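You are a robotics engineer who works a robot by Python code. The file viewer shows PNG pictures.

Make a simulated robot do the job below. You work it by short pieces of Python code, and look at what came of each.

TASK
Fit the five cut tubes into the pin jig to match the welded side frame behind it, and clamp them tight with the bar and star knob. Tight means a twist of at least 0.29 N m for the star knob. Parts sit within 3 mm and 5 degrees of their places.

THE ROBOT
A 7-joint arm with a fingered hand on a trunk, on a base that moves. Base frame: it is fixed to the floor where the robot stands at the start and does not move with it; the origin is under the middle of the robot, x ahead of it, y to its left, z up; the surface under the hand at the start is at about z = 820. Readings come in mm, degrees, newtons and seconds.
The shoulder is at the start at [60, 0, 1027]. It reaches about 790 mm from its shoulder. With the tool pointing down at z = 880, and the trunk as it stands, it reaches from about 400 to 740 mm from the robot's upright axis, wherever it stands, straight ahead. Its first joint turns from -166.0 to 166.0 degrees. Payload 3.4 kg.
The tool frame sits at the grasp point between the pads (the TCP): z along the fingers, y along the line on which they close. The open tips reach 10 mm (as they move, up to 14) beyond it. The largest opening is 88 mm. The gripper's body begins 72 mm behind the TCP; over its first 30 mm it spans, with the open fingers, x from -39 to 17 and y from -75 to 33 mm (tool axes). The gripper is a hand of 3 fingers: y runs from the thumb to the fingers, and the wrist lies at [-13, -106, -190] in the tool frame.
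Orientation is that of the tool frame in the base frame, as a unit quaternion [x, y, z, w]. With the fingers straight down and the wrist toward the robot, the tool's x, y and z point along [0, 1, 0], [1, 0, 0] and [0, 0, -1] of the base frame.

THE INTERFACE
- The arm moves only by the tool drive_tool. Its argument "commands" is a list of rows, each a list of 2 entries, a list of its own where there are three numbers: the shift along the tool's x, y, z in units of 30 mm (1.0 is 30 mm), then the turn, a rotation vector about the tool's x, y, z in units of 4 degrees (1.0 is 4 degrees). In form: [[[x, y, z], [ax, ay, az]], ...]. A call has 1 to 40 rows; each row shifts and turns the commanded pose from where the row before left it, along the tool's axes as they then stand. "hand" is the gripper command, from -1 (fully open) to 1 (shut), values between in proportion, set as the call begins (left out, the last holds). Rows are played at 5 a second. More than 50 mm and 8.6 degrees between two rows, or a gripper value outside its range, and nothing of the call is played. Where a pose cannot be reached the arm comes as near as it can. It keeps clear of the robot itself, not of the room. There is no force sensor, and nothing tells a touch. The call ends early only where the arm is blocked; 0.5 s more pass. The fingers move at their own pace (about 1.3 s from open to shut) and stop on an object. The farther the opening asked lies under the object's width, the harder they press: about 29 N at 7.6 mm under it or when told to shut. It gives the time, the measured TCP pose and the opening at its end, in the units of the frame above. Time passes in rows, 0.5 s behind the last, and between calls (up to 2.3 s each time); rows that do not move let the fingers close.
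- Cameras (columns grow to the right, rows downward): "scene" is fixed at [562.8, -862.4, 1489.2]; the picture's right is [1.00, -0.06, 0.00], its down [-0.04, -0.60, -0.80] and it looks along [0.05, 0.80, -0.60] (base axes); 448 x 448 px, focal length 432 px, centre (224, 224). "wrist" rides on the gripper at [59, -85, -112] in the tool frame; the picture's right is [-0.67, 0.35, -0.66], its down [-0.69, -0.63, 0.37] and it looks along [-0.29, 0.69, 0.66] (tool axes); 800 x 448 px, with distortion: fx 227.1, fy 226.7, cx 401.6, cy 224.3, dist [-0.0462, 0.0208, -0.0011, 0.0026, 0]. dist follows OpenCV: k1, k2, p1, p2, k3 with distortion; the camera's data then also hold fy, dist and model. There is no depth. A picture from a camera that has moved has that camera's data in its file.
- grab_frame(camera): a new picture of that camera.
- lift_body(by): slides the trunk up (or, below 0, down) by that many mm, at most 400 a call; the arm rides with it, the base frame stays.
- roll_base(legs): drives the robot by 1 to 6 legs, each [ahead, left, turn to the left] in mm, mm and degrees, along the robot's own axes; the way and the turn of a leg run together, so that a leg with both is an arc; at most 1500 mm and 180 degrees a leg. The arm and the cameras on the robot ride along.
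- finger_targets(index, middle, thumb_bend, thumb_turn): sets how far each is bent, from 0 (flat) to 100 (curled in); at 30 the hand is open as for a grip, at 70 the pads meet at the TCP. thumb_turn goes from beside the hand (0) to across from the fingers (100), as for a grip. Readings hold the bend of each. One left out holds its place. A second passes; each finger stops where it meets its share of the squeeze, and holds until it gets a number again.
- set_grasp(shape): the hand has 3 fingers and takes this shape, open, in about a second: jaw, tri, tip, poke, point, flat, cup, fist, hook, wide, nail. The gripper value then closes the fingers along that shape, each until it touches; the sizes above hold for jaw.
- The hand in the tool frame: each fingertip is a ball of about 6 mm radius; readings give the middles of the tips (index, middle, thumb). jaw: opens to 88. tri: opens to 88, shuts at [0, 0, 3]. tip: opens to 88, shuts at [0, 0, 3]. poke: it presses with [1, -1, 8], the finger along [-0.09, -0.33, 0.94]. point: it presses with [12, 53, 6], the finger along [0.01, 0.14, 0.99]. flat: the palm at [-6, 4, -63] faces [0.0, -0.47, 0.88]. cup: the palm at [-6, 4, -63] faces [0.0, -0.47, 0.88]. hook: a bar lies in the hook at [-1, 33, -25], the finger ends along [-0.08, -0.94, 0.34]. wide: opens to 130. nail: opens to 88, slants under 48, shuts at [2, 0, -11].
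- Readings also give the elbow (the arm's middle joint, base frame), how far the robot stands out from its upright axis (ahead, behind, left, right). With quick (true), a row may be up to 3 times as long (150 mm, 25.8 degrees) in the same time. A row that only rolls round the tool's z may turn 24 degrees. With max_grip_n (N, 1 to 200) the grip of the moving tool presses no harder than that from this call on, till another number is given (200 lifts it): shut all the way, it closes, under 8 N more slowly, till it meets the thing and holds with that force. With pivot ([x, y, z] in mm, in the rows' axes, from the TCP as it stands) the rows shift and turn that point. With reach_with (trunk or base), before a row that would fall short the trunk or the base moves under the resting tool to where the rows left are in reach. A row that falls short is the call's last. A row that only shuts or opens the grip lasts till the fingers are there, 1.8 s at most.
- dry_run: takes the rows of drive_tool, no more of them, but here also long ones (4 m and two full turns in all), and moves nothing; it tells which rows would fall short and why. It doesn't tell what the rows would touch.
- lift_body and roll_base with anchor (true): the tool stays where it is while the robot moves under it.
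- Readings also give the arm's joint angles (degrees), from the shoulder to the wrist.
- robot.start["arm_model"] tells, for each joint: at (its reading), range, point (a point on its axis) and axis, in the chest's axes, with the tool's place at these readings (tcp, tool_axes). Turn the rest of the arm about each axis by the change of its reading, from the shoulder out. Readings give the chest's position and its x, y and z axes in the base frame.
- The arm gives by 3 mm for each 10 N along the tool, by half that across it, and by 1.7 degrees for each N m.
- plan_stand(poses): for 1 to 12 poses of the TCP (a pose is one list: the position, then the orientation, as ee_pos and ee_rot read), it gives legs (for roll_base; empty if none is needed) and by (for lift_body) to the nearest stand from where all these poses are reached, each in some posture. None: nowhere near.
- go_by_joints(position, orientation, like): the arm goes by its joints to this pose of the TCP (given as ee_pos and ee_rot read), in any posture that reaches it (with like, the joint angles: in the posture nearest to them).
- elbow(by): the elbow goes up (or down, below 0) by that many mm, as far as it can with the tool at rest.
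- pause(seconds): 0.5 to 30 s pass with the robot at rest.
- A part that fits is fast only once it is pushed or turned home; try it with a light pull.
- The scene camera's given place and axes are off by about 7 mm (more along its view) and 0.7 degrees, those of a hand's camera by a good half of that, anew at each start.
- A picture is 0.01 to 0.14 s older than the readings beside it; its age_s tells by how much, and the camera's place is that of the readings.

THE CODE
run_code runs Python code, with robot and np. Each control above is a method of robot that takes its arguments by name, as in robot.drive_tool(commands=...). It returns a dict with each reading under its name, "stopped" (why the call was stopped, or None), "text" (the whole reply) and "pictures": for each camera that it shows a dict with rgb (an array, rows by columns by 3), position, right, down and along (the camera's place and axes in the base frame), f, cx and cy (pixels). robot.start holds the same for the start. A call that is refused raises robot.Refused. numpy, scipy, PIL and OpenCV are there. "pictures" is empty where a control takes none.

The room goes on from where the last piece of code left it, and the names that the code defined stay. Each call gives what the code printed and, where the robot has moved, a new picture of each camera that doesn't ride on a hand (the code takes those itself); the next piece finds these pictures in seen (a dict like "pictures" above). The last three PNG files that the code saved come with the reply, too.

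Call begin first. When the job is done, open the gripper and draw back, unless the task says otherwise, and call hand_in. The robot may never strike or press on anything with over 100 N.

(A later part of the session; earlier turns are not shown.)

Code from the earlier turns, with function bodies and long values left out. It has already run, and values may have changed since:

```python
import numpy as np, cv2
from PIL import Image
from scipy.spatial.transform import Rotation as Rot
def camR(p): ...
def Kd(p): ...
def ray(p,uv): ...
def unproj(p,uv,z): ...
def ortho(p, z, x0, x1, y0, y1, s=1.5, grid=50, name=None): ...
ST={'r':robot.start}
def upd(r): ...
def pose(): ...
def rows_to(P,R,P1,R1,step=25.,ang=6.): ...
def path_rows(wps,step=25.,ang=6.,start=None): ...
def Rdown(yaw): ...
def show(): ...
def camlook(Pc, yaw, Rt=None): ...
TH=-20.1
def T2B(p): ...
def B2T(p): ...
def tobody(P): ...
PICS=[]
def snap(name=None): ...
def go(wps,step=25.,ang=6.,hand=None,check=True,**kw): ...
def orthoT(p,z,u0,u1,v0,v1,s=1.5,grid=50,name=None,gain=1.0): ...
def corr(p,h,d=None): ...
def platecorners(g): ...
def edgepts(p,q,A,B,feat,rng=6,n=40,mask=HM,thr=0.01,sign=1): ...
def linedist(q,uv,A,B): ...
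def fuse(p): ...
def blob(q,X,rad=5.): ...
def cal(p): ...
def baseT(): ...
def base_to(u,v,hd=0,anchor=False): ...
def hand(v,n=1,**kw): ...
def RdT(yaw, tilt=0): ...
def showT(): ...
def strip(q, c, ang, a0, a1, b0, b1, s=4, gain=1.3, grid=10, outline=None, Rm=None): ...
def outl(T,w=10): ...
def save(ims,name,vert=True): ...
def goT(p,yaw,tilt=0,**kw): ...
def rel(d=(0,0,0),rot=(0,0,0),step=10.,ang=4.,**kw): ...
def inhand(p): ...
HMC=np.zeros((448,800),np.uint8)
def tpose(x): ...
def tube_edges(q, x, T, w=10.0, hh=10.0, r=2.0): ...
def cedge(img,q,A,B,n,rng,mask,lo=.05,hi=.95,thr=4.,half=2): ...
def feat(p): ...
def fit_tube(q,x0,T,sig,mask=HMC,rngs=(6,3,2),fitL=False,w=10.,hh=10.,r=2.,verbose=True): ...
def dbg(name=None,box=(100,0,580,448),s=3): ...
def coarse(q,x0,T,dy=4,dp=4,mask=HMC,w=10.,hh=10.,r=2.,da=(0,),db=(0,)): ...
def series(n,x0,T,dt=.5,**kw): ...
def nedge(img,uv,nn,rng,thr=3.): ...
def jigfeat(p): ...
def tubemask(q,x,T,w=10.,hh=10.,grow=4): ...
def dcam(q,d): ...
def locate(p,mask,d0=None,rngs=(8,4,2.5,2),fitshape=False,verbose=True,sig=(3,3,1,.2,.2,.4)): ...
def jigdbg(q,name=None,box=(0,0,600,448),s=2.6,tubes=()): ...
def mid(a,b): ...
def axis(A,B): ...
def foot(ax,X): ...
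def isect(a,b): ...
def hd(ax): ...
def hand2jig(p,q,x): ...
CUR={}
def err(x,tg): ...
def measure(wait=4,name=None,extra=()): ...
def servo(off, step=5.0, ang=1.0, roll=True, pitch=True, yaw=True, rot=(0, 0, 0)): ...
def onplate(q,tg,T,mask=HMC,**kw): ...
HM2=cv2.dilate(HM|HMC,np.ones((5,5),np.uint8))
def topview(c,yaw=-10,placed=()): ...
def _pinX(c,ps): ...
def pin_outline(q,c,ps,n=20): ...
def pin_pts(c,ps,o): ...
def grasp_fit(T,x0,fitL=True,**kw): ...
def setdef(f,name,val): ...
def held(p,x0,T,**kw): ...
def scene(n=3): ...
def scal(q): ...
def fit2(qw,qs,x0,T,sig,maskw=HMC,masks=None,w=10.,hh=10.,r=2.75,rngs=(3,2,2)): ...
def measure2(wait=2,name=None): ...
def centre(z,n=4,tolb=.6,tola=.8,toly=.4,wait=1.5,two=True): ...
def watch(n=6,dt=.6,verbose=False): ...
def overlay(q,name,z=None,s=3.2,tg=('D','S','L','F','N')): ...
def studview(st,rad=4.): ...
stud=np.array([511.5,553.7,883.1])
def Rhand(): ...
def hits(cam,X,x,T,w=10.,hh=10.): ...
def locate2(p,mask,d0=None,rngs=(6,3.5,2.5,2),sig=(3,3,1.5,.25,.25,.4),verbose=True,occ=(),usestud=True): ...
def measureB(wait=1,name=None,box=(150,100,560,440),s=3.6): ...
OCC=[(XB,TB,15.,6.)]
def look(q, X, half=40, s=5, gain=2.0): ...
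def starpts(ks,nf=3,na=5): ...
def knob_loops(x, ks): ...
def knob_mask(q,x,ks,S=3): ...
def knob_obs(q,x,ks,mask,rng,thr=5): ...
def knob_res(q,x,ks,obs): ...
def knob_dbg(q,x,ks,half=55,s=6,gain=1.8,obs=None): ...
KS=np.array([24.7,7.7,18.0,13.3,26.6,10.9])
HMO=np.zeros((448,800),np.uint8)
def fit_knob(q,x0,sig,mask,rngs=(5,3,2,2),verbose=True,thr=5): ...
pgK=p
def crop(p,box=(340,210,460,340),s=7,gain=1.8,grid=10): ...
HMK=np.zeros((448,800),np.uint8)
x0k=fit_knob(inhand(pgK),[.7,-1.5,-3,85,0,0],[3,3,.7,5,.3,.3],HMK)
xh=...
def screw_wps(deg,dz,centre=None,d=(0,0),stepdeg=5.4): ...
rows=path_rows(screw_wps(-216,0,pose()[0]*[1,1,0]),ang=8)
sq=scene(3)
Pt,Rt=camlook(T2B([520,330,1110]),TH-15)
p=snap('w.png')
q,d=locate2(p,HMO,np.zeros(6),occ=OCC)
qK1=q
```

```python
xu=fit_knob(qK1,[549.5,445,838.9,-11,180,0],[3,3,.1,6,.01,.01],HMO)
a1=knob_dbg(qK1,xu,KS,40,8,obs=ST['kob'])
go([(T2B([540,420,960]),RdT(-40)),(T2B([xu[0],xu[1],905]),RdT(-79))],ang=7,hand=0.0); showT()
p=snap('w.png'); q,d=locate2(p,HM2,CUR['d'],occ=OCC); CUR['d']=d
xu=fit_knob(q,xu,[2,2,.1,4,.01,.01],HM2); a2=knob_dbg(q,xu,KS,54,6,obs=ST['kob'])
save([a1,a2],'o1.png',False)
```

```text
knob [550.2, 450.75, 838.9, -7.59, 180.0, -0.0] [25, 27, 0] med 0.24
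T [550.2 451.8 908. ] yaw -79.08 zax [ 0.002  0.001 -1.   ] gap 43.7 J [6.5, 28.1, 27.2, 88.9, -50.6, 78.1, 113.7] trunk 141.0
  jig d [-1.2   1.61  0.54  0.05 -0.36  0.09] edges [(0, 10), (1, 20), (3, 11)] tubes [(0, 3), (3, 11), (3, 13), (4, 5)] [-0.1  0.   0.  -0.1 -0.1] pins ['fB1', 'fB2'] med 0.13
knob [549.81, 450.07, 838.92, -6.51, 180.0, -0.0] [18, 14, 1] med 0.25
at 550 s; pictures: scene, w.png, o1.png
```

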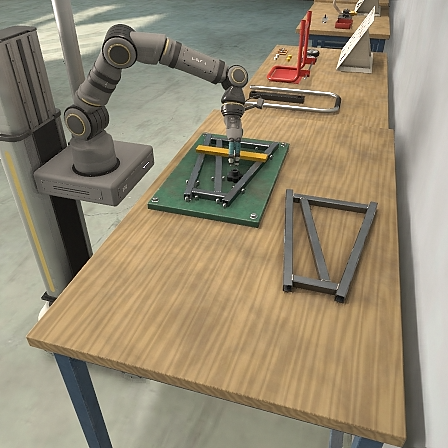

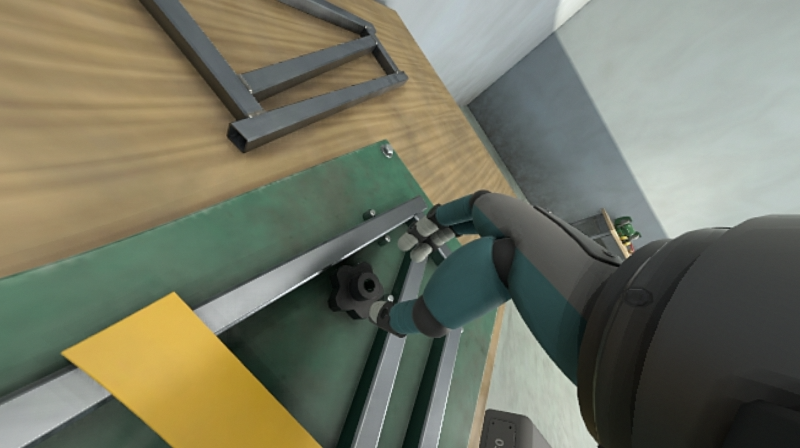

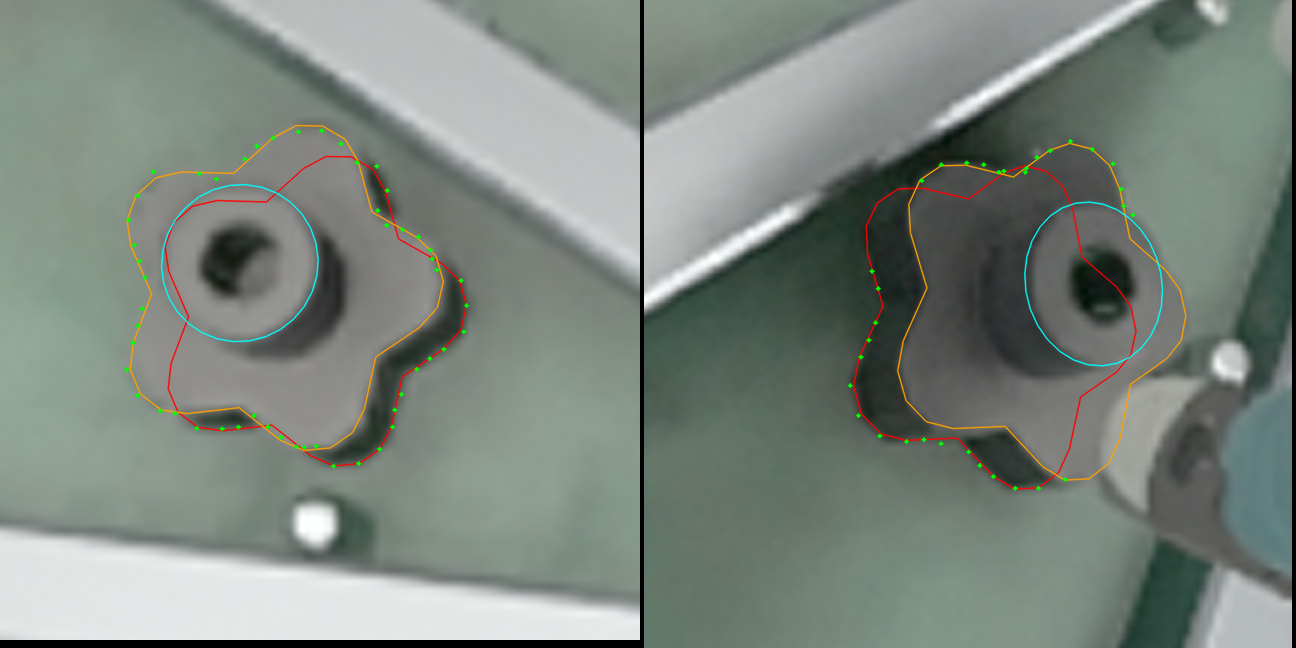

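```python
KS=np.array([24.7,7.7,18.0,13.7,27.8,10.9])
Rg=RdT(-83,-12); Xg=np.array([xu[0],xu[1],860.2])
def tcp_in_jig(q):
    qi=inhand(PICS[-1]); M=camR(q).T@camR(qi); return B2T(q['position']+M@(-qi['position']))
Pg=Xg-B2T(Rg@[-1,0,3])
go([(T2B(Pg-CUR['d'][:3]+[0,0,22]),Rg)],step=8,ang=3,hand=0.1); showT()
p=snap(); q,d=locate2(p,HM2,CUR['d'],occ=OCC); CUR['d']=d; tj=tcp_in_jig(q); print(tj,Pg)
rel(Pg-tj,step=4); showT()
p=snap(); q,d=locate2(p,HM2,CUR['d'],occ=OCC); CUR['d']=d; tj=tcp_in_jig(q); print(tj,Pg)
if np.abs(Pg-tj).max()>1.0:
    rel(Pg-tj,step=2); p=snap(); q,d=locate2(p,HM2,CUR['d'],occ=OCC); CUR['d']=d; tj=tcp_in_jig(q); print(tj,Pg)
a1=knob_dbg(q,xu,KS,60,6)
r=hand(0.35,2); r=upd(robot.finger_targets(index=63.5,middle=63.5,thumb_bend=63)); print(r['bend'],r['fingertips'],r['finger_gap'])
upd(robot.pause(seconds=.7)); p=snap(); a2=knob_dbg(dcam(cal(p),d),xu,KS,60,6)
save([a1,a2],'o1.png',False)
```

```text
T [553.  448.6 884. ] yaw -82.97 zax [-0.211 -0.022 -0.977] gap 39.9 J [2.7, 41.0, 24.8, 73.6, -49.4, 91.2, 107.0] trunk 141.0
  jig d [ 0.07  1.26  0.3  -0.01 -0.28 -0.04] edges [(0, 9), (1, 18), (3, 9)] tubes [(0, 3), (3, 9), (4, 5)] [-0.1  0.   0.  -0.1 -0.1] pins ['fB1', 'fB2'] med 0.17
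[554.30491449 450.28894732 883.1616867 ] [551.39891858 450.26580694 862.92653111]
T [550.6 449.6 862.8] yaw -83.09 zax [-0.21  -0.022 -0.978] gap 39.9 J [2.6, 41.9, 24.2, 76.0, -49.6, 88.6, 109.1] trunk 141.0
  jig d [-0.32  1.81  0.55 -0.06 -0.31 -0.03] edges [(0, 9), (1, 18)] tubes [(0, 3), (3, 7), (4, 5)] [-0.  -0.   0.  -0.1  0. ] pins ['fB2'] med 0.17
[552.0897326  450.79872194 862.46610314] [551.39891858 450.26580694 862.92653111]
[56.0, 63.0, 61.0, 100.0] [[6.2, 18.8, 4.5], [-9.6, 13.6, 3.1], [0.2, -20.9, 4.1]] 25.3
at 556 s; pictures: scene, o1.png
```

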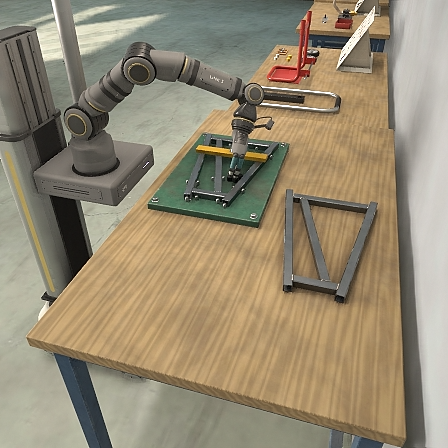

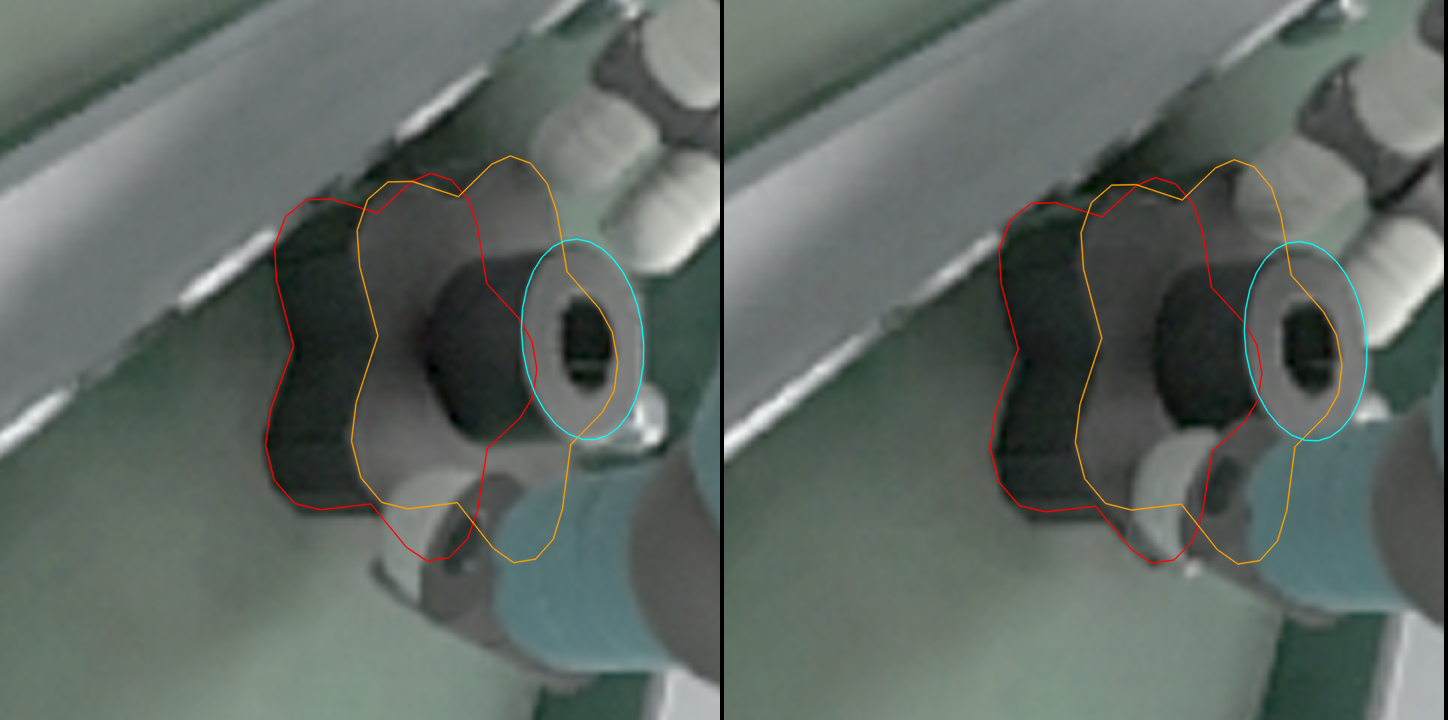

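```python
r=upd(robot.finger_targets(index=54,middle=54,thumb_bend=54))
rel([0,0,2.0],step=2)
p=snap(); q,d=locate2(p,HM2,CUR['d'],occ=OCC); CUR['d']=d; tj=tcp_in_jig(q); print(tj,Pg)
r=upd(robot.finger_targets(index=58,middle=58,thumb_bend=58)); print(r['bend'],r['fingertips'],r['finger_gap'])
r=upd(robot.finger_targets(index=63.5,middle=63.5,thumb_bend=63)); print(r['bend'],r['fingertips'],r['finger_gap'])
r=upd(robot.pause(seconds=.7)); print(r['bend'],r['fingertips'],r['finger_gap']); p=snap(); a2=knob_dbg(dcam(cal(p),d),xu,KS,60,6)
sq=scene(2); save([a2,cv2.resize(sq['rgb'][150:190,215:255],None,fx=18,fy=18,interpolation=cv2.INTER_CUBIC)],'o1.png',False)
```

```text
jig d [-0.77  1.62  0.01  0.   -0.38  0.04] edges [(0, 9), (1, 18)] tubes [(0, 3), (3, 7), (4, 5)] [-0.  -0.  -0.  -0.1 -0. ] pins ['fB2'] med 0.16
[550.82269931 450.88678471 863.65866021] [551.39891858 450.26580694 862.92653111]
[57.0, 57.0, 56.0, 100.0] [[4.9, 20.0, 4.3], [-8.7, 21.2, 3.2], [-0.1, -20.7, 1.4]] 26.9
[55.0, 62.0, 65.0, 100.0] [[7.4, 20.8, 5.0], [-8.9, 13.7, 3.3], [0.0, -13.6, 3.3]] 20.3
[54.0, 62.0, 64.0, 100.0] [[7.4, 20.8, 5.0], [-8.8, 14.8, 2.2], [0.0, -13.6, 3.3]] 19.8
at 560 s; pictures: scene, o1.png
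```

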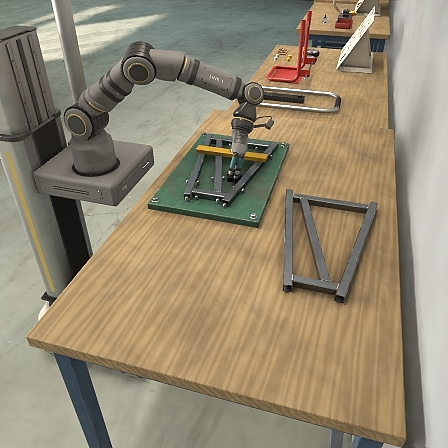

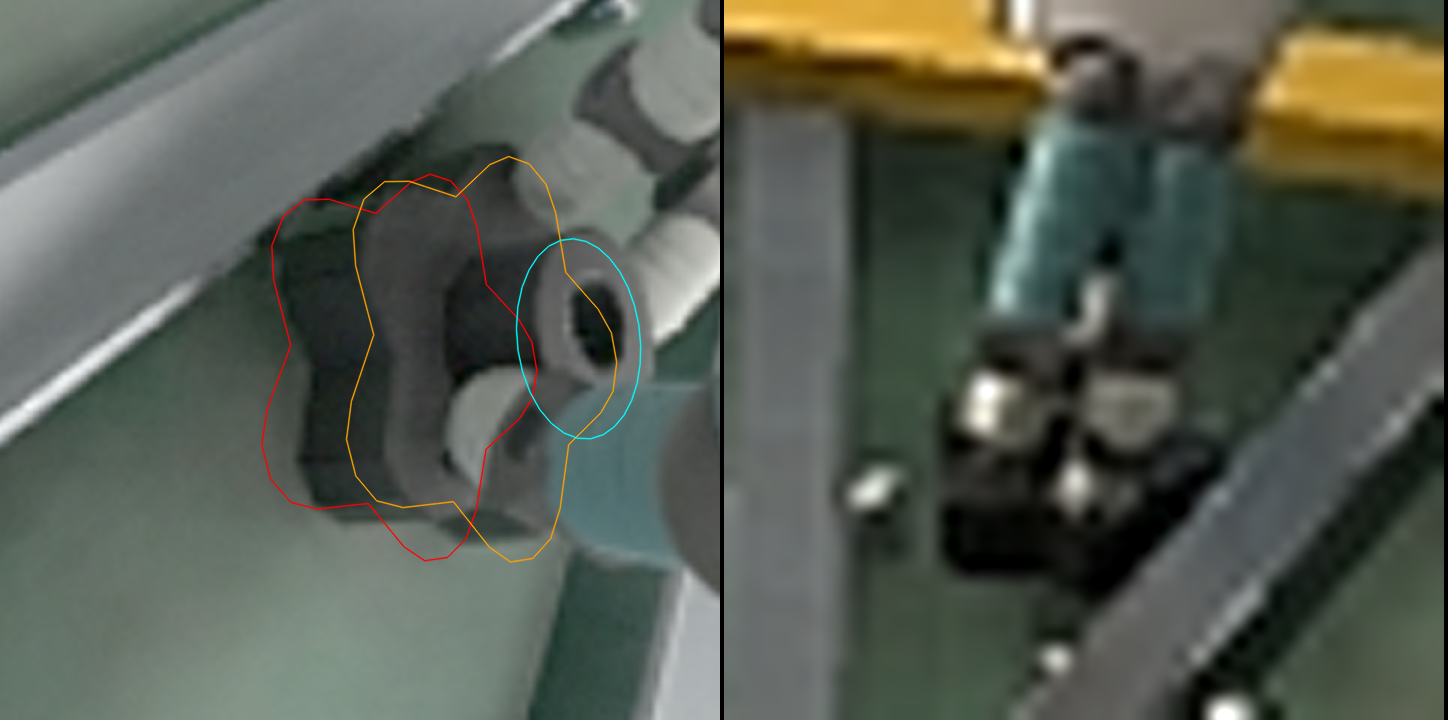

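```python
r=upd(robot.finger_targets(index=51,middle=51,thumb_bend=51))
rel([0,0,25],step=5)
P=B2T(pose()[0]); goT([550,449,900],-83,ang=3); showT()
p=snap(); q,d=locate2(p,HM2,CUR['d'],occ=OCC); CUR['d']=d
best=None
for y in (-25,-15,-5,5):
    x=fit_knob(q,[xu[0],xu[1],838.9,y,180,0],[3,3,.1,8,.01,.01],HM2,rngs=(7,4,2,2),verbose=False); sc_=np.sum(np.abs(knob_res(q,x,KS,ST['kob']))<1)
    if best is None or sc_>best[0]: best=(sc_,x)
xu=fit_knob(q,best[1],[3,3,.1,8,.01,.01],HM2,rngs=(3,2)); Image.fromarray(knob_dbg(q,xu,KS,60,8,obs=ST['kob'])).save('o1.png')
```

```text
T [550.  448.1 900.9] yaw -82.87 zax [-0.001 -0.002 -1.   ] gap 40.0 J [4.5, 29.5, 24.5, 87.6, -49.3, 79.2, 116.2] trunk 141.0
  jig d [-0.24  0.99  0.61  0.05 -0.25 -0.03] edges [(0, 11), (1, 19), (3, 9)] tubes [(0, 3), (3, 10), (3, 12), (4, 5)] [-0.1 -0.   0.  -0.2 -0. ] pins ['fB1', 'fB2'] med 0.17
knob [549.58, 444.94, 838.92, -17.34, 180.0, -0.0] [19, 10, 2] med 0.25
at 564 s; pictures: scene, o1.png
```

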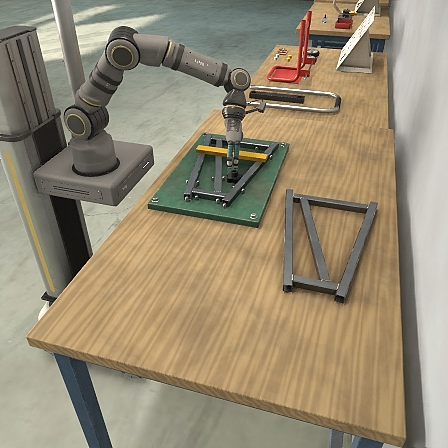

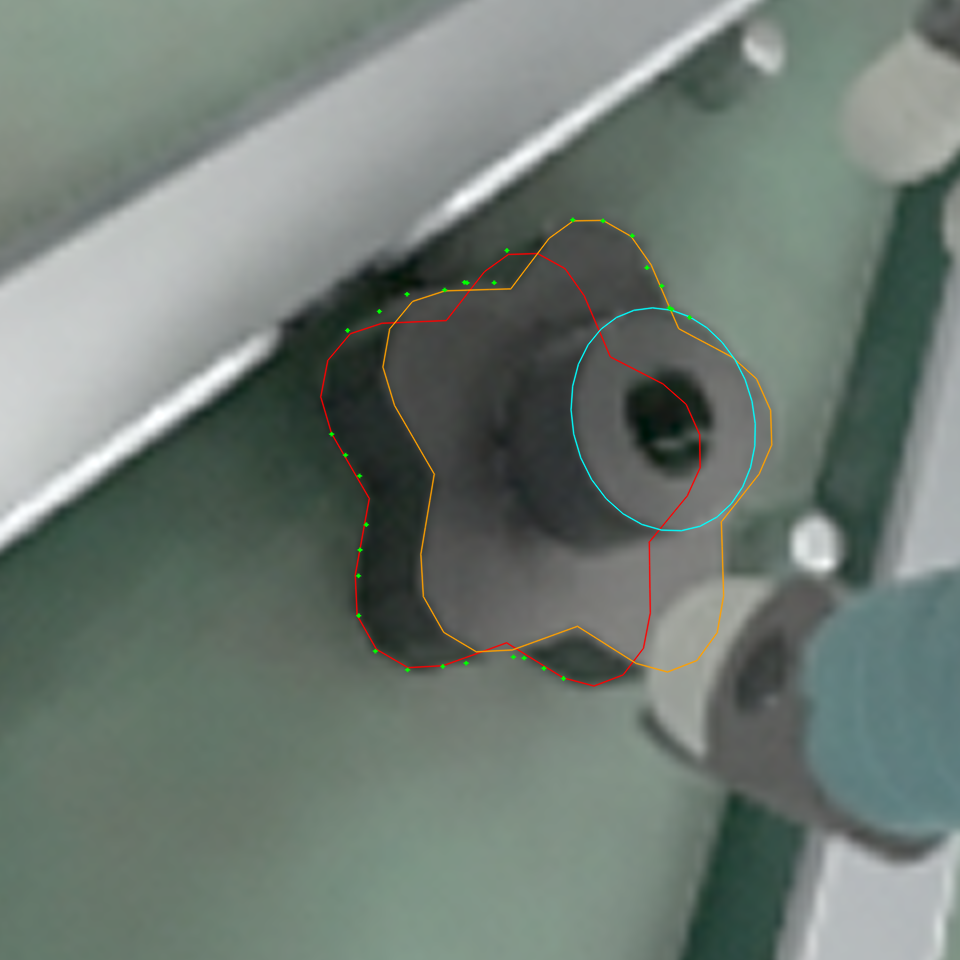

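```python
showT()
p=snap('w.png'); print(CUR)
print(ST['r'].keys())
```

```text
T [550.  448.1 900.9] yaw -82.87 zax [-0.001 -0.002 -1.   ] gap 40.0 J [4.5, 29.5, 24.5, 87.6, -49.3, 79.2, 116.2] trunk 141.0
{'T': (221.0, 0, 0), 'x': array([ 0.92524634, -0.77185284, -6.58184626, -3.83019824, -2.82967438,
       -0.50001156]), 'tg': array([511.5 , 553.7 , 864.95, 179.67,   0.  ,   0.  ]), 'd': array([-0.23693091,  0.98667158,  0.60583299,  0.05111376, -0.24512805,
       -0.03272146]), 'placed': [(array([487.82920755, 492.457733  , 848.95      , -73.89906739,
         0.        ,   0.        ]), (318.0, 0.289, 0.289)), (array([ 5.09031898e+02,  3.29269271e+02,  8.48950000e+02, -3.30000000e-01,
        0.00000000e+00,  0.00000000e+00]), (94.7, -0.16, 0.16)), (array([ 5.12583515e+02,  6.58061724e+02,  8.48950000e+02, -3.30000000e-01,
        0.00000000e+00,  0.00000000e+00]), (200.3, -0.16, 0.16)), (array([595.70986644, 492.90739639, 848.95      , -99.51996114,
         0.        ,   0.        ]), (382.0, 0, 0)), (array([426.82948241, 494.02404835, 848.95      , -81.3466078 ,
         0.        ,   0.        ]), (382.0, 0, 0))], 'q': {'position': array([761.38053779, 402.58528958, 982.77067882]), 'right': array([-0.71547762, -0.14822082,  0.68273155]), 'down': array([-0.48984897,  0.80321205, -0.33896665]), 'along': array([-0.49813629, -0.5769584 , -0.64728606]), 'f': 227.1, 'cx': 401.6, 'cy': 224.3, 'fy': 226.7, 'dist': array([-0.0462,  0.0208, -0.0011,  0.0026,  0.    ]), 'model': 'radial', 'age_s': 0.112, 'rgb': array([[[169, 149, 113],
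        [169, 149, 113],
        [170, 149, 113],
        ...,
        [172, 182, 178],
        [173, 182, 179],
        [172, 181, 177]],

       [[168, 149, 112],
        [171, 151, 115],
        [169, 148, 112],
        ...,
        [171, 181, 177],
        [172, 182, 178],
        [171, 181, 176]],

       [[167, 148, 110],
        [170, 151, 113],
        [170, 149, 112],
        ...,
        [173, 183, 179],
        [172, 182, 176],
        [172, 183, 177]],

       ...,

       [[ 65,  70,  65],
        [ 64,  69,  65],
        [ 64,  69,  64],
        ...,
        [ 25,  25,  22],
        [ 25,  25,  22],
        [ 23,  24,  22]],

       [[ 64,  68,  64],
        [ 64,  69,  64],
        [ 65,  70,  65],
        ...,
        [ 24,  25,  21],
        [ 23,  25,  21],
        [ 23,  25,  22]],

       [[ 67,  71,  67],
        [ 66,  71,  66],
        [ 64,  68,  64],
        ...,
        [ 25,  27,  22],
        [ 23,  25,  21],
        [ 23,  25,  22]]], shape=(448, 800, 3), dtype=uint8), 'P': array([670.7, 343. , 872.6]), 'R': array([[ 0.95631009, -0.28906342, -0.04374191],
       [-0.28851142, -0.95729609,  0.01858396],
       [-0.04724591, -0.00515199, -0.99887   ]]), 'base': [228.3, 516.2, -20.2], 'id': 179}, 'xj': array([ 5.11442630e+02,  5.53363023e+02,  8.65480780e+02,  1.79377458e+02,
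       -2.90489057e-01, -4.79354792e-01]), 'xg': array([ 1.15      , -0.55      , -6.2       , -0.16973075,  0.41684848,
       -0.1811878 ]), 'pitch': None, 'kw': {'w': 15.0, 'hh': 6.0, 'r': 0.3}}
dict_keys(['stopped', 'text', 'clock', 'ee_pos', 'ee_rot', 'finger_gap', 'shape', 'bend', 'fingertips', 'joint angles', 'elbow', "joints allow a turn about the tool's z of", 'trunk travel left (down, up)', 'robot x, y, heading', 'stands out', 'chest position', 'chest axes', 'pictures'])
at 564 s; pictures: w.png
```

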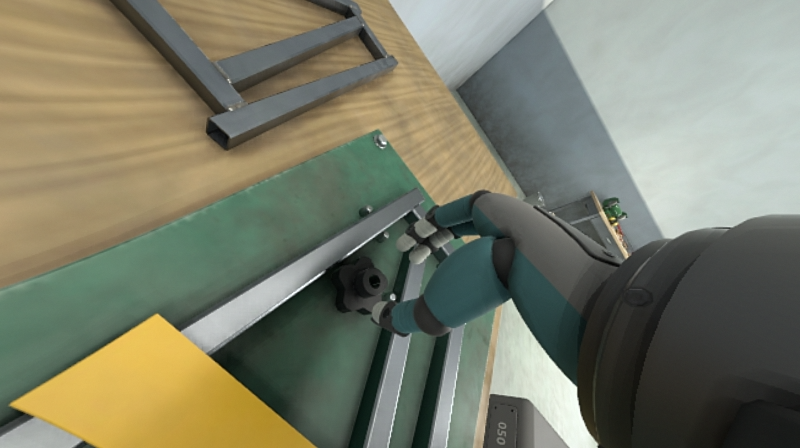

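```python
print(ST['r']['fingertips'], ST['r']['bend'])
r=goT([549.6,445.5,885],-73); showT()
p=snap('w.png')
q,d=locate2(p,HMO,CUR['d'],occ=OCC)
x=fit_knob(q,xu,np.array([3,3,.5,6,.5,.5]),HMO)
print('tcp in jig',tcp_in_jig(q).round(2))
save([knob_dbg(q,x,KS,55,7,obs=ST['kob'])],'k.png')
```

```text
[[5.4, 26.8, 3.6], [-9.1, 26.0, 4.0], [-2.9, -27.3, 2.8]] [50.0, 51.0, 51.0, 100.0]
T [549.7 444.  883.9] yaw -73.11 zax [ 0.009 -0.001 -1.   ] gap 40.0 J [6.6, 26.4, 24.8, 95.3, -52.3, 69.7, 112.1] trunk 141.0
  jig d [ 0.46  1.12  1.28  0.06 -0.21 -0.8 ] edges [(0, 8), (1, 19), (3, 10)] tubes [(0, 3), (3, 13), (4, 6)] [-0.   0.   0.  -0.6 -0. ] pins ['fB1', 'fB2', 'D3'] med 0.26
knob [550.13, 444.71, 838.84, -17.55, 179.94, 0.0] [17, 18, 6] med 0.24
tcp in jig [549.54 446.23 885.43]
at 565 s; pictures: scene, w.png, k.png
```

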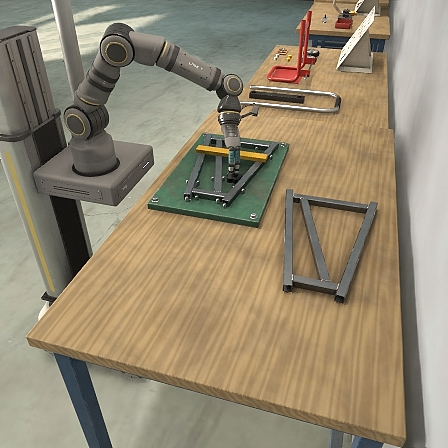

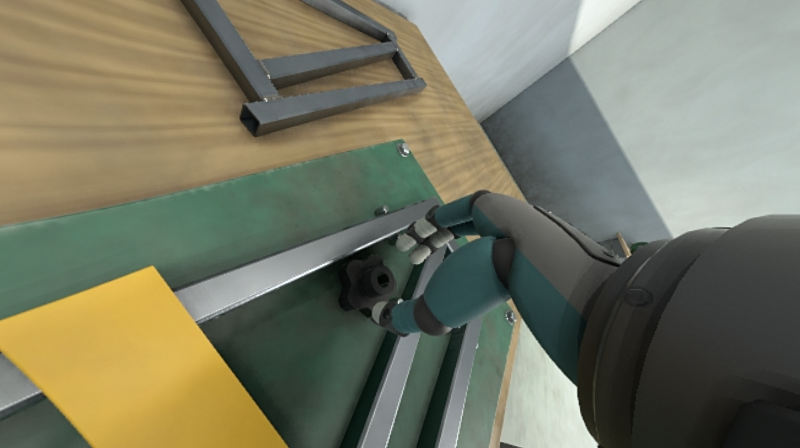

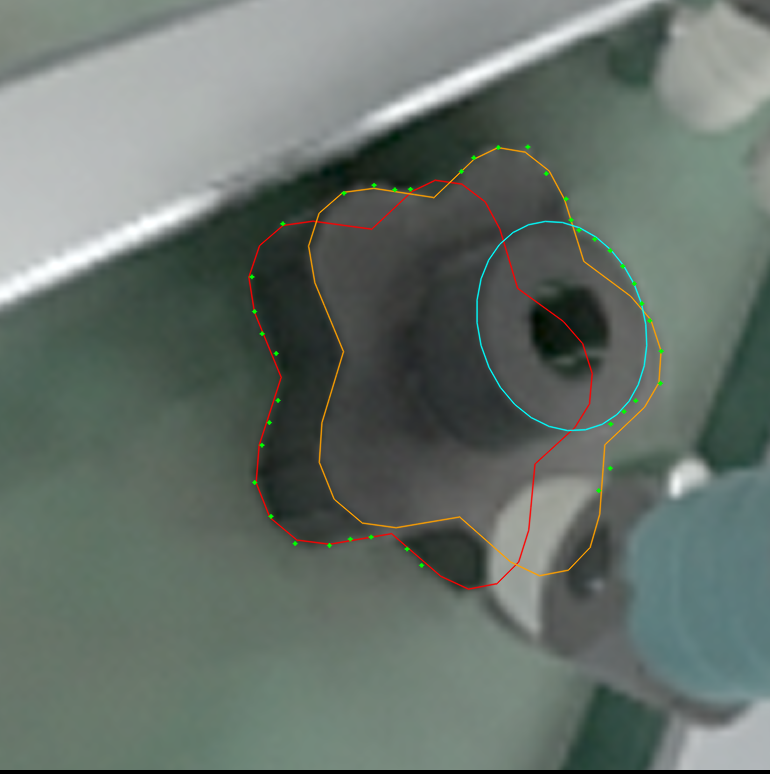

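```python
xu=x.copy(); CUR['d']=d
r=upd(robot.finger_targets(index=55,middle=55,thumb_bend=54)); print(r['fingertips'],r['finger_gap'])
tj=tcp_in_jig(q); tgt=np.array([551.4,445.2,871.])
r=rel(tgt-tj,step=6); showT()
p=snap('w.png')
q,d=locate2(p,HMO|HMC,CUR['d'],occ=OCC)
x=fit_knob(q,xu,np.array([3,3,.5,6,.5,.5]),HMO|HMC)
tj=tcp_in_jig(q); print('tcp in jig',tj.round(2))
xi=fit_knob(inhand(p),np.r_[(Rot.from_euler('z',90+73,degrees=True).as_matrix()@(x[:3]-tj)),x[3]-163,180,0],np.array([3,3,3,6,1,1]),HMO|HMC)
save([knob_dbg(q,x,KS,55,7,obs=ST['kob'])],'k.png')
```

```text
[[5.6, 23.3, 3.8], [-8.5, 22.5, 4.3], [-1.6, -25.2, 2.8]] 33.1
T [552.8 445.5 870.4] yaw -73.34 zax [ 0.007 -0.002 -1.   ] gap 33.1 J [6.0, 28.3, 24.1, 95.2, -53.3, 68.5, 113.5] trunk 141.0
  jig d [ 0.43 -0.61  0.1   0.09 -0.13 -0.25] edges [(0, 8), (1, 19), (3, 8)] tubes [(0, 3), (3, 13), (4, 7)] [ 0.1  0.   0.  -0.5  0. ] pins ['nB2', 'fB2'] med 0.21
knob [550.58, 443.57, 838.44, -17.31, 179.86, -0.0] [14, 8, 7] med 0.20
tcp in jig [553.72 444.74 871.18]
knob [3.64, 0.54, -33.18, -181.44, 180.26, 0.02] [13, 9, 7] med 0.23
at 567 s; pictures: scene, w.png, k.png
```

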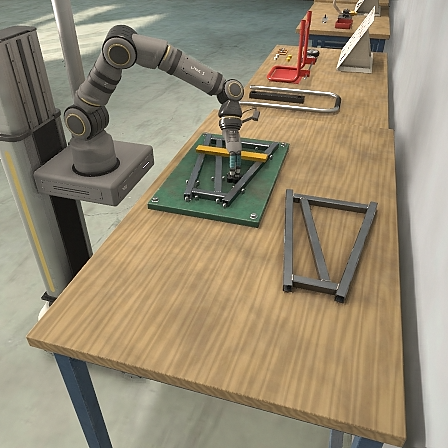

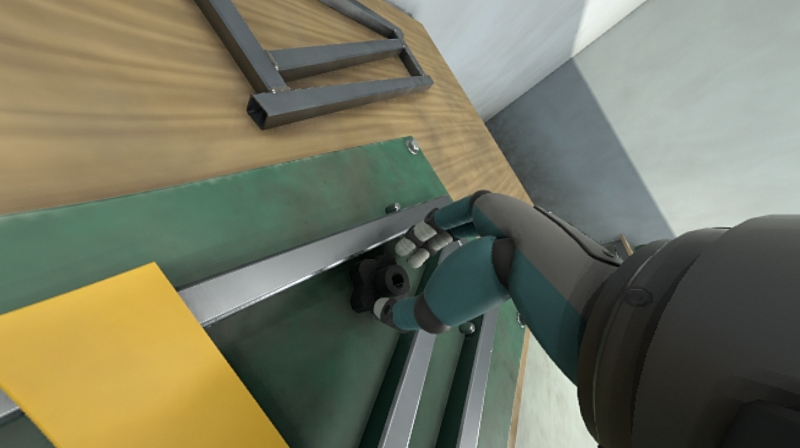

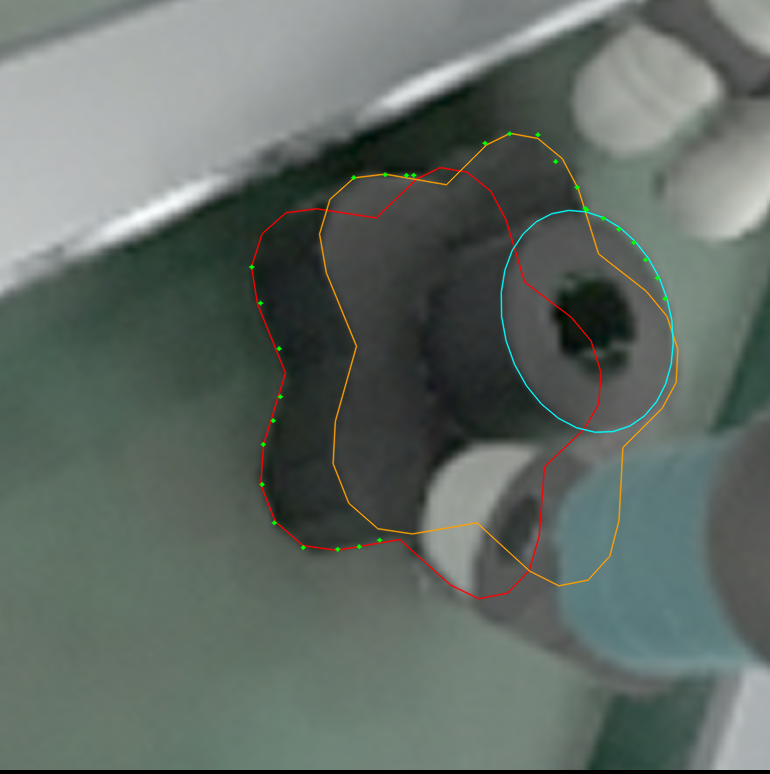

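```python
r=rel([-2.0,-1.1,-6.8],step=4); showT()
p=snap('w.png')
xi=fit_knob(inhand(p),np.r_[1.3,0,-26.3,-181,180,0],np.array([3,3,3,6,1,1]),HMO|HMC)
print(r['fingertips'])
save([knob_dbg(inhand(p),xi,KS,55,7,obs=ST['kob'])],'k.png')
```

```text
T [549.5 443.6 864.9] yaw -73.22 zax [ 0.007 -0.002 -1.   ] gap 33.1 J [5.9, 28.5, 23.8, 96.3, -53.8, 67.6, 114.4] trunk 141.0
knob [1.62, -0.07, -26.46, -179.92, 179.57, -0.02] [14, 7, 8] med 0.22
[[5.6, 23.3, 3.8], [-8.5, 22.5, 4.3], [-1.6, -25.2, 2.8]]
at 568 s; pictures: scene, w.png, k.png
```

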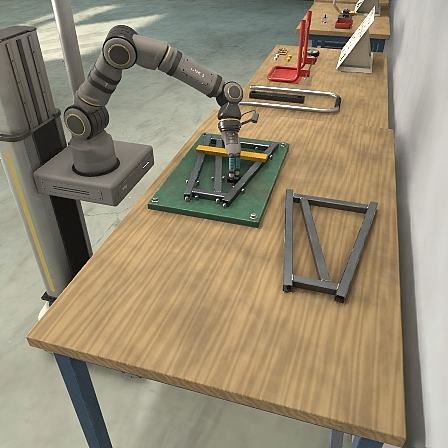

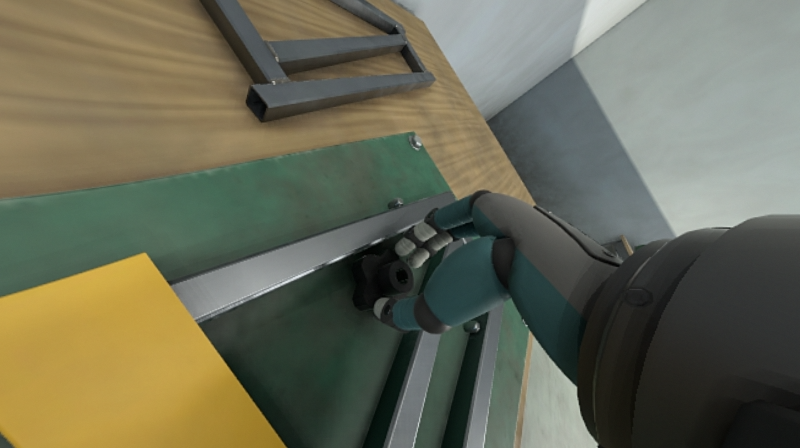

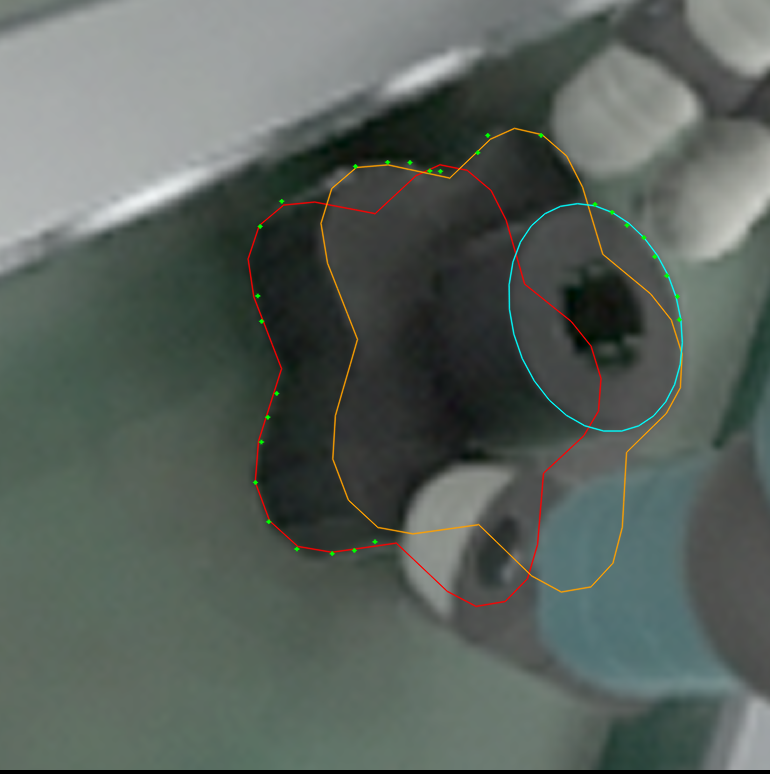

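```python
r=upd(robot.finger_targets(index=60,middle=60,thumb_bend=60)); print(r['fingertips'],r['finger_gap'],r['bend'])
r=upd(robot.finger_targets(index=64.5,middle=64.5,thumb_bend=64.5)); print(r['fingertips'],r['finger_gap'],r['bend'])
p=snap('w.png'); showT()
xi=fit_knob(inhand(p),np.r_[1.3,0,-26.3,-181,180,0],np.array([3,3,3,6,3,3]),HMO|HMC)
save([knob_dbg(inhand(p),xi,KS,55,7,obs=ST['kob'])],'k.png')
```

```text
[[4.9, 17.5, 4.1], [-8.9, 16.4, 4.3], [-0.5, -17.7, 2.5]] 20.7 [59.0, 60.0, 60.0, 100.0]
[[6.8, 13.8, 2.2], [-9.0, 12.7, 2.5], [0.1, -14.3, 2.4]] 13.6 [63.0, 64.0, 64.0, 100.0]
T [549.6 443.8 864.9] yaw -73.34 zax [ 0.009 -0.001 -1.   ] gap 13.6 J [6.0, 28.5, 23.9, 96.2, -53.7, 67.6, 114.4] trunk 141.0
knob [0.97, 2.69, -25.44, -180.92, 178.32, 0.0] [16, 6, 2] med 0.23
at 570 s; pictures: scene, w.png, k.png
```

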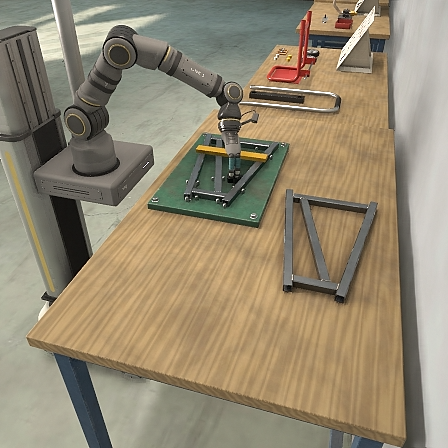

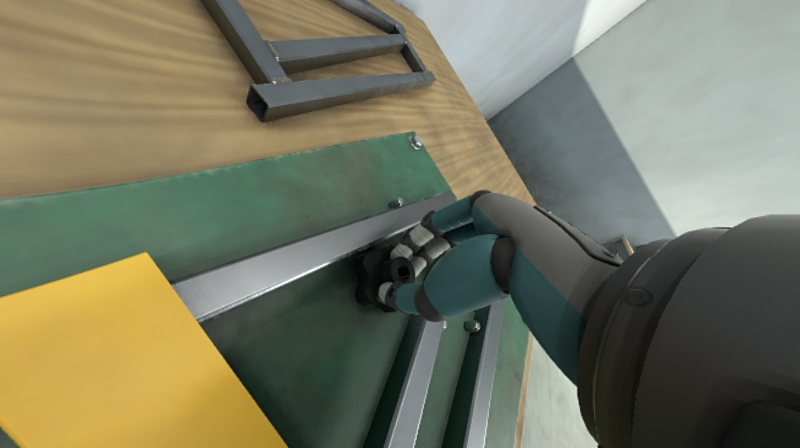

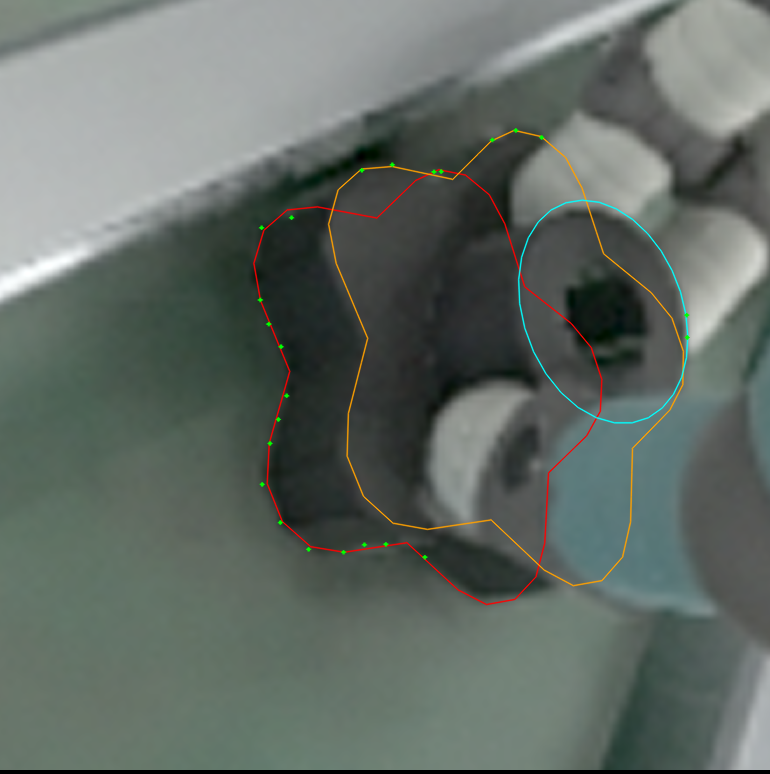

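```python
r=rel([0,0,10],step=3); showT(); print(r['fingertips'],r['finger_gap'],r['bend'])
p=snap('w.png')
xi=fit_knob(inhand(p),xi,np.array([3,3,3,6,3,3]),HMC)
save([knob_dbg(inhand(p),xi,KS,55,7,obs=ST['kob'])],'k.png')
```

```text
T [551.3 444.1 873.2] yaw -73.34 zax [ 0.009 -0.001 -1.   ] gap 13.5 J [8.1, 28.2, 26.6, 95.7, -54.3, 69.1, 114.0] trunk 141.0
[[5.2, 14.2, 2.6], [-9.7, 12.9, 1.7], [0.1, -14.3, 2.4]] 13.5 [63.0, 65.0, 65.0, 100.0]
knob [1.94, 2.64, -25.27, -181.84, 177.04, 0.17] [13, 7, 2] med 0.23
at 571 s; pictures: scene, w.png, k.png
```

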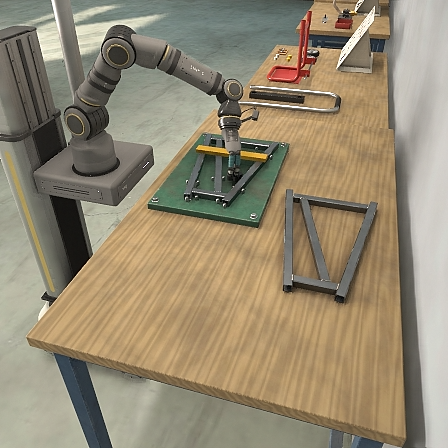

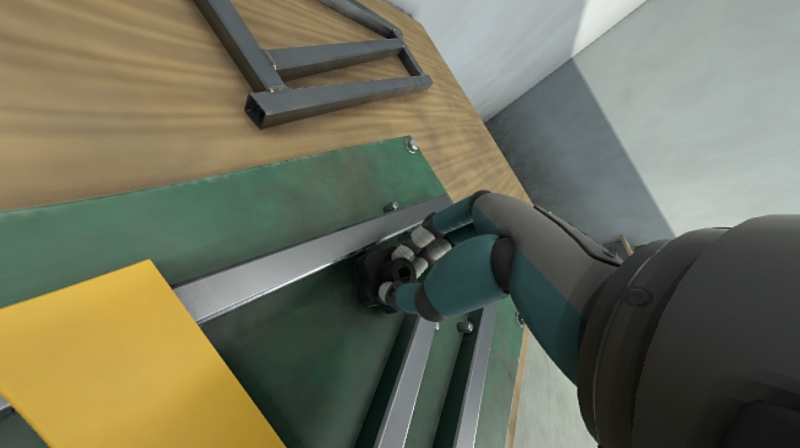

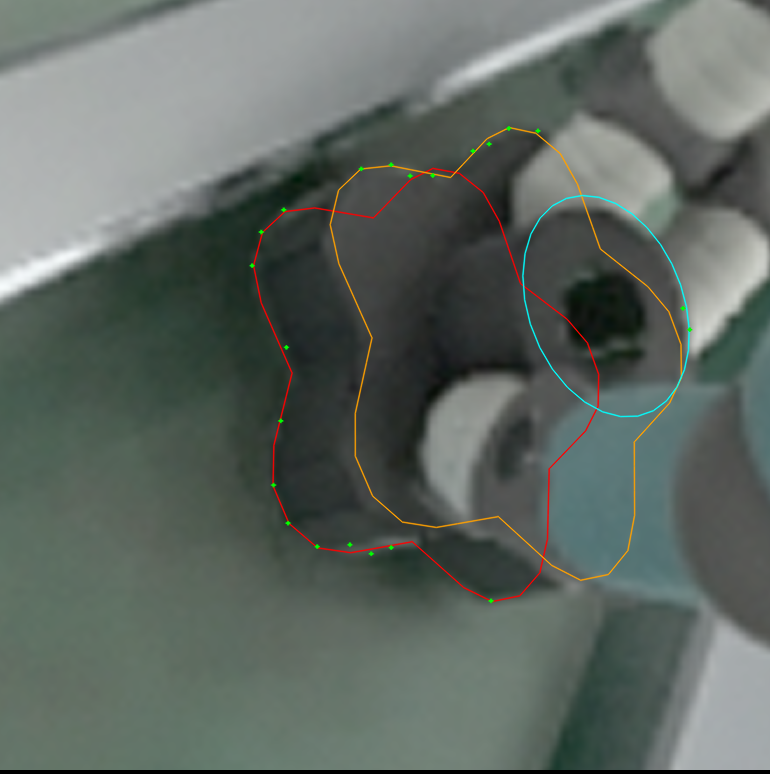

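```python
r=rel([-3,0,27],step=6); r=upd(robot.pause(seconds=3)); showT(); print(r['fingertips'],r['finger_gap'],r['bend'])
p=snap('w.png')
xi=fit_knob(inhand(p),xi,np.array([3,3,3,6,3,3]),HMC)
save([knob_dbg(inhand(p),xi,KS,55,7,obs=ST['kob'])],'k.png')
def pq(p,yaw,tilt): return list(T2B(p))+list(Rot.from_matrix(RdT(yaw,tilt)).as_quat())
print(baseT())
print(robot.plan_stand(poses=[pq([440,120,900],-90,0),pq([440,120,880],-90,45),pq([440,120,843],-90,80)])['text'])
print(ST['r']['text'])
```

```text
T [548.4 444.4 900.5] yaw -73.34 zax [ 0.009 -0.001 -1.   ] gap 13.5 J [8.6, 25.0, 27.2, 94.7, -51.9, 71.5, 110.7] trunk 141.0
[[5.2, 14.2, 2.6], [-9.7, 12.9, 1.7], [0.1, -14.3, 2.4]] 13.5 [63.0, 65.0, 65.0, 100.0]
knob [2.84, 4.1, -26.42, -181.87, 180.28, 0.18] [17, 6, 3] med 0.26
(np.float64(27.311707329939576), np.float64(449.1412145892689), -0.09999999999999787)
legs: []
by: 0.0
clock: 575.7
ee_pos: [667.7, 228.9, 900.5]
ee_rot: [1.0, -0.03, 0.004, 0.002]
finger_gap: 13.5
shape: fingers
bend: [63.0, 65.0, 65.0, 100.0]
fingertips: [[5.2, 14.2, 2.6], [-9.7, 12.9, 1.7], [0.1, -14.3, 2.4]]
joint angles: [8.6, 25.0, 27.2, 94.7, -51.9, 71.5, 110.7]
elbow: [366.0, 333.2, 1201.5]
trunk travel left (down, up): [-449.0, 141.0]
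robot x, y, heading: [180.0, 412.4, -20.2]
stands out: [560.0, 272.0, 281.0, 280.0]
chest position: [182.7, 411.2, 977.3]
chest axes: [[0.936, -0.3521, 0.0001], [0.3521, 0.936, -0.0006], [0.0001, 0.0006, 1.0]]
at 576 s; pictures: scene, w.png, k.png
```

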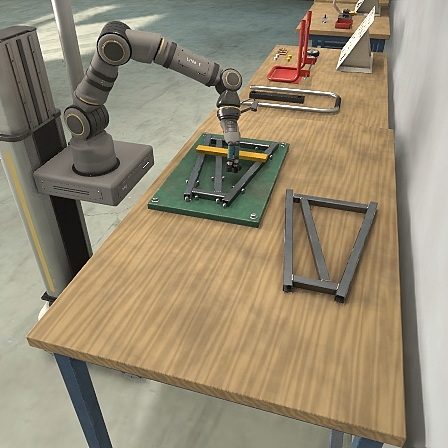

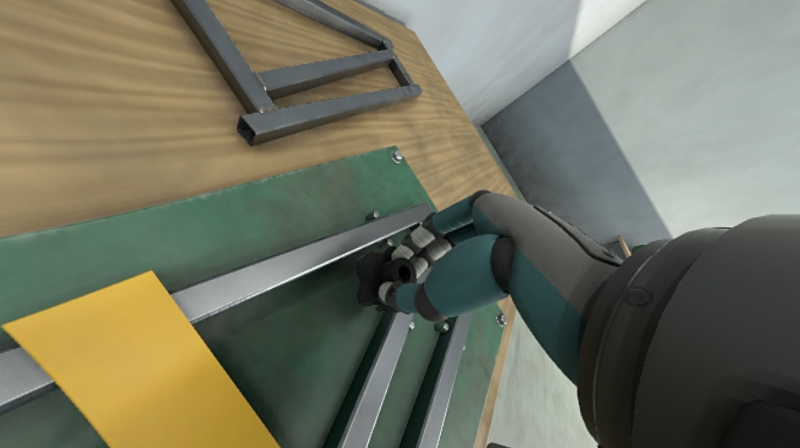

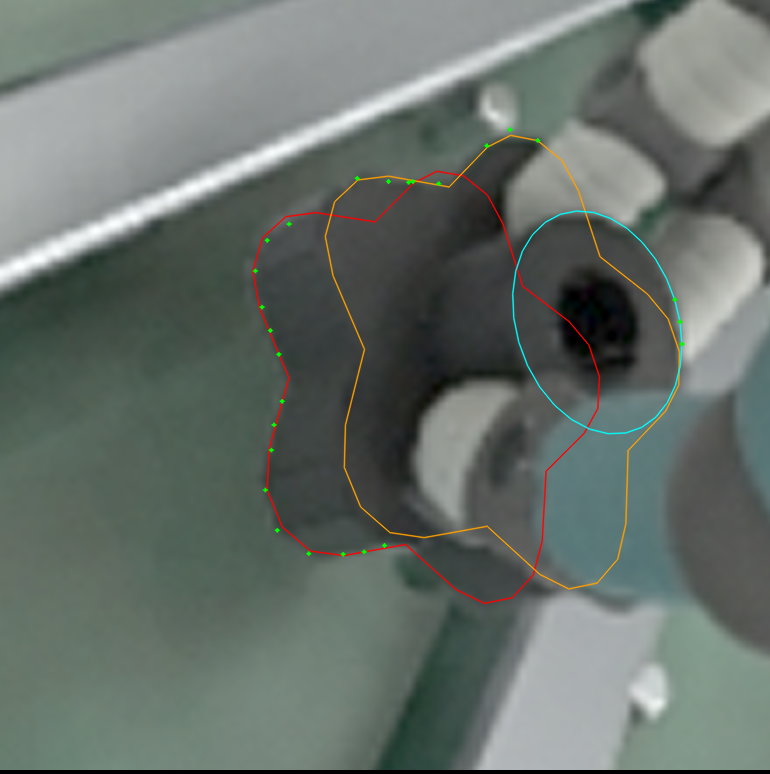

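```python
r=go([(T2B([470,190,900]),RdT(-90)),(T2B([460,150,870]),RdT(-90))],step=12,ang=3); showT(); print(r['fingertips'],r['finger_gap'],r['bend'])
p=snap('w.png')
xi=fit_knob(inhand(p),xi,np.array([3,3,3,6,3,3]),HMC)
save([knob_dbg(inhand(p),xi,KS,55,7,obs=ST['kob'])],'k.png')
```

```text
T [460.9 150.4 871.7] yaw -89.48 zax [-0.004  0.001 -1.   ] gap 13.3 J [37.2, 21.8, 11.0, 102.3, -50.9, 49.1, 93.4] trunk 141.0
[[5.2, 14.2, 2.6], [-9.7, 12.9, 1.7], [0.1, -14.3, 2.4]] 13.3 [63.0, 65.0, 65.0, 100.0]
knob [2.44, 3.38, -25.43, -182.94, 181.23, 0.32] [17, 7, 3] med 0.15
at 582 s; pictures: scene, w.png, k.png
```

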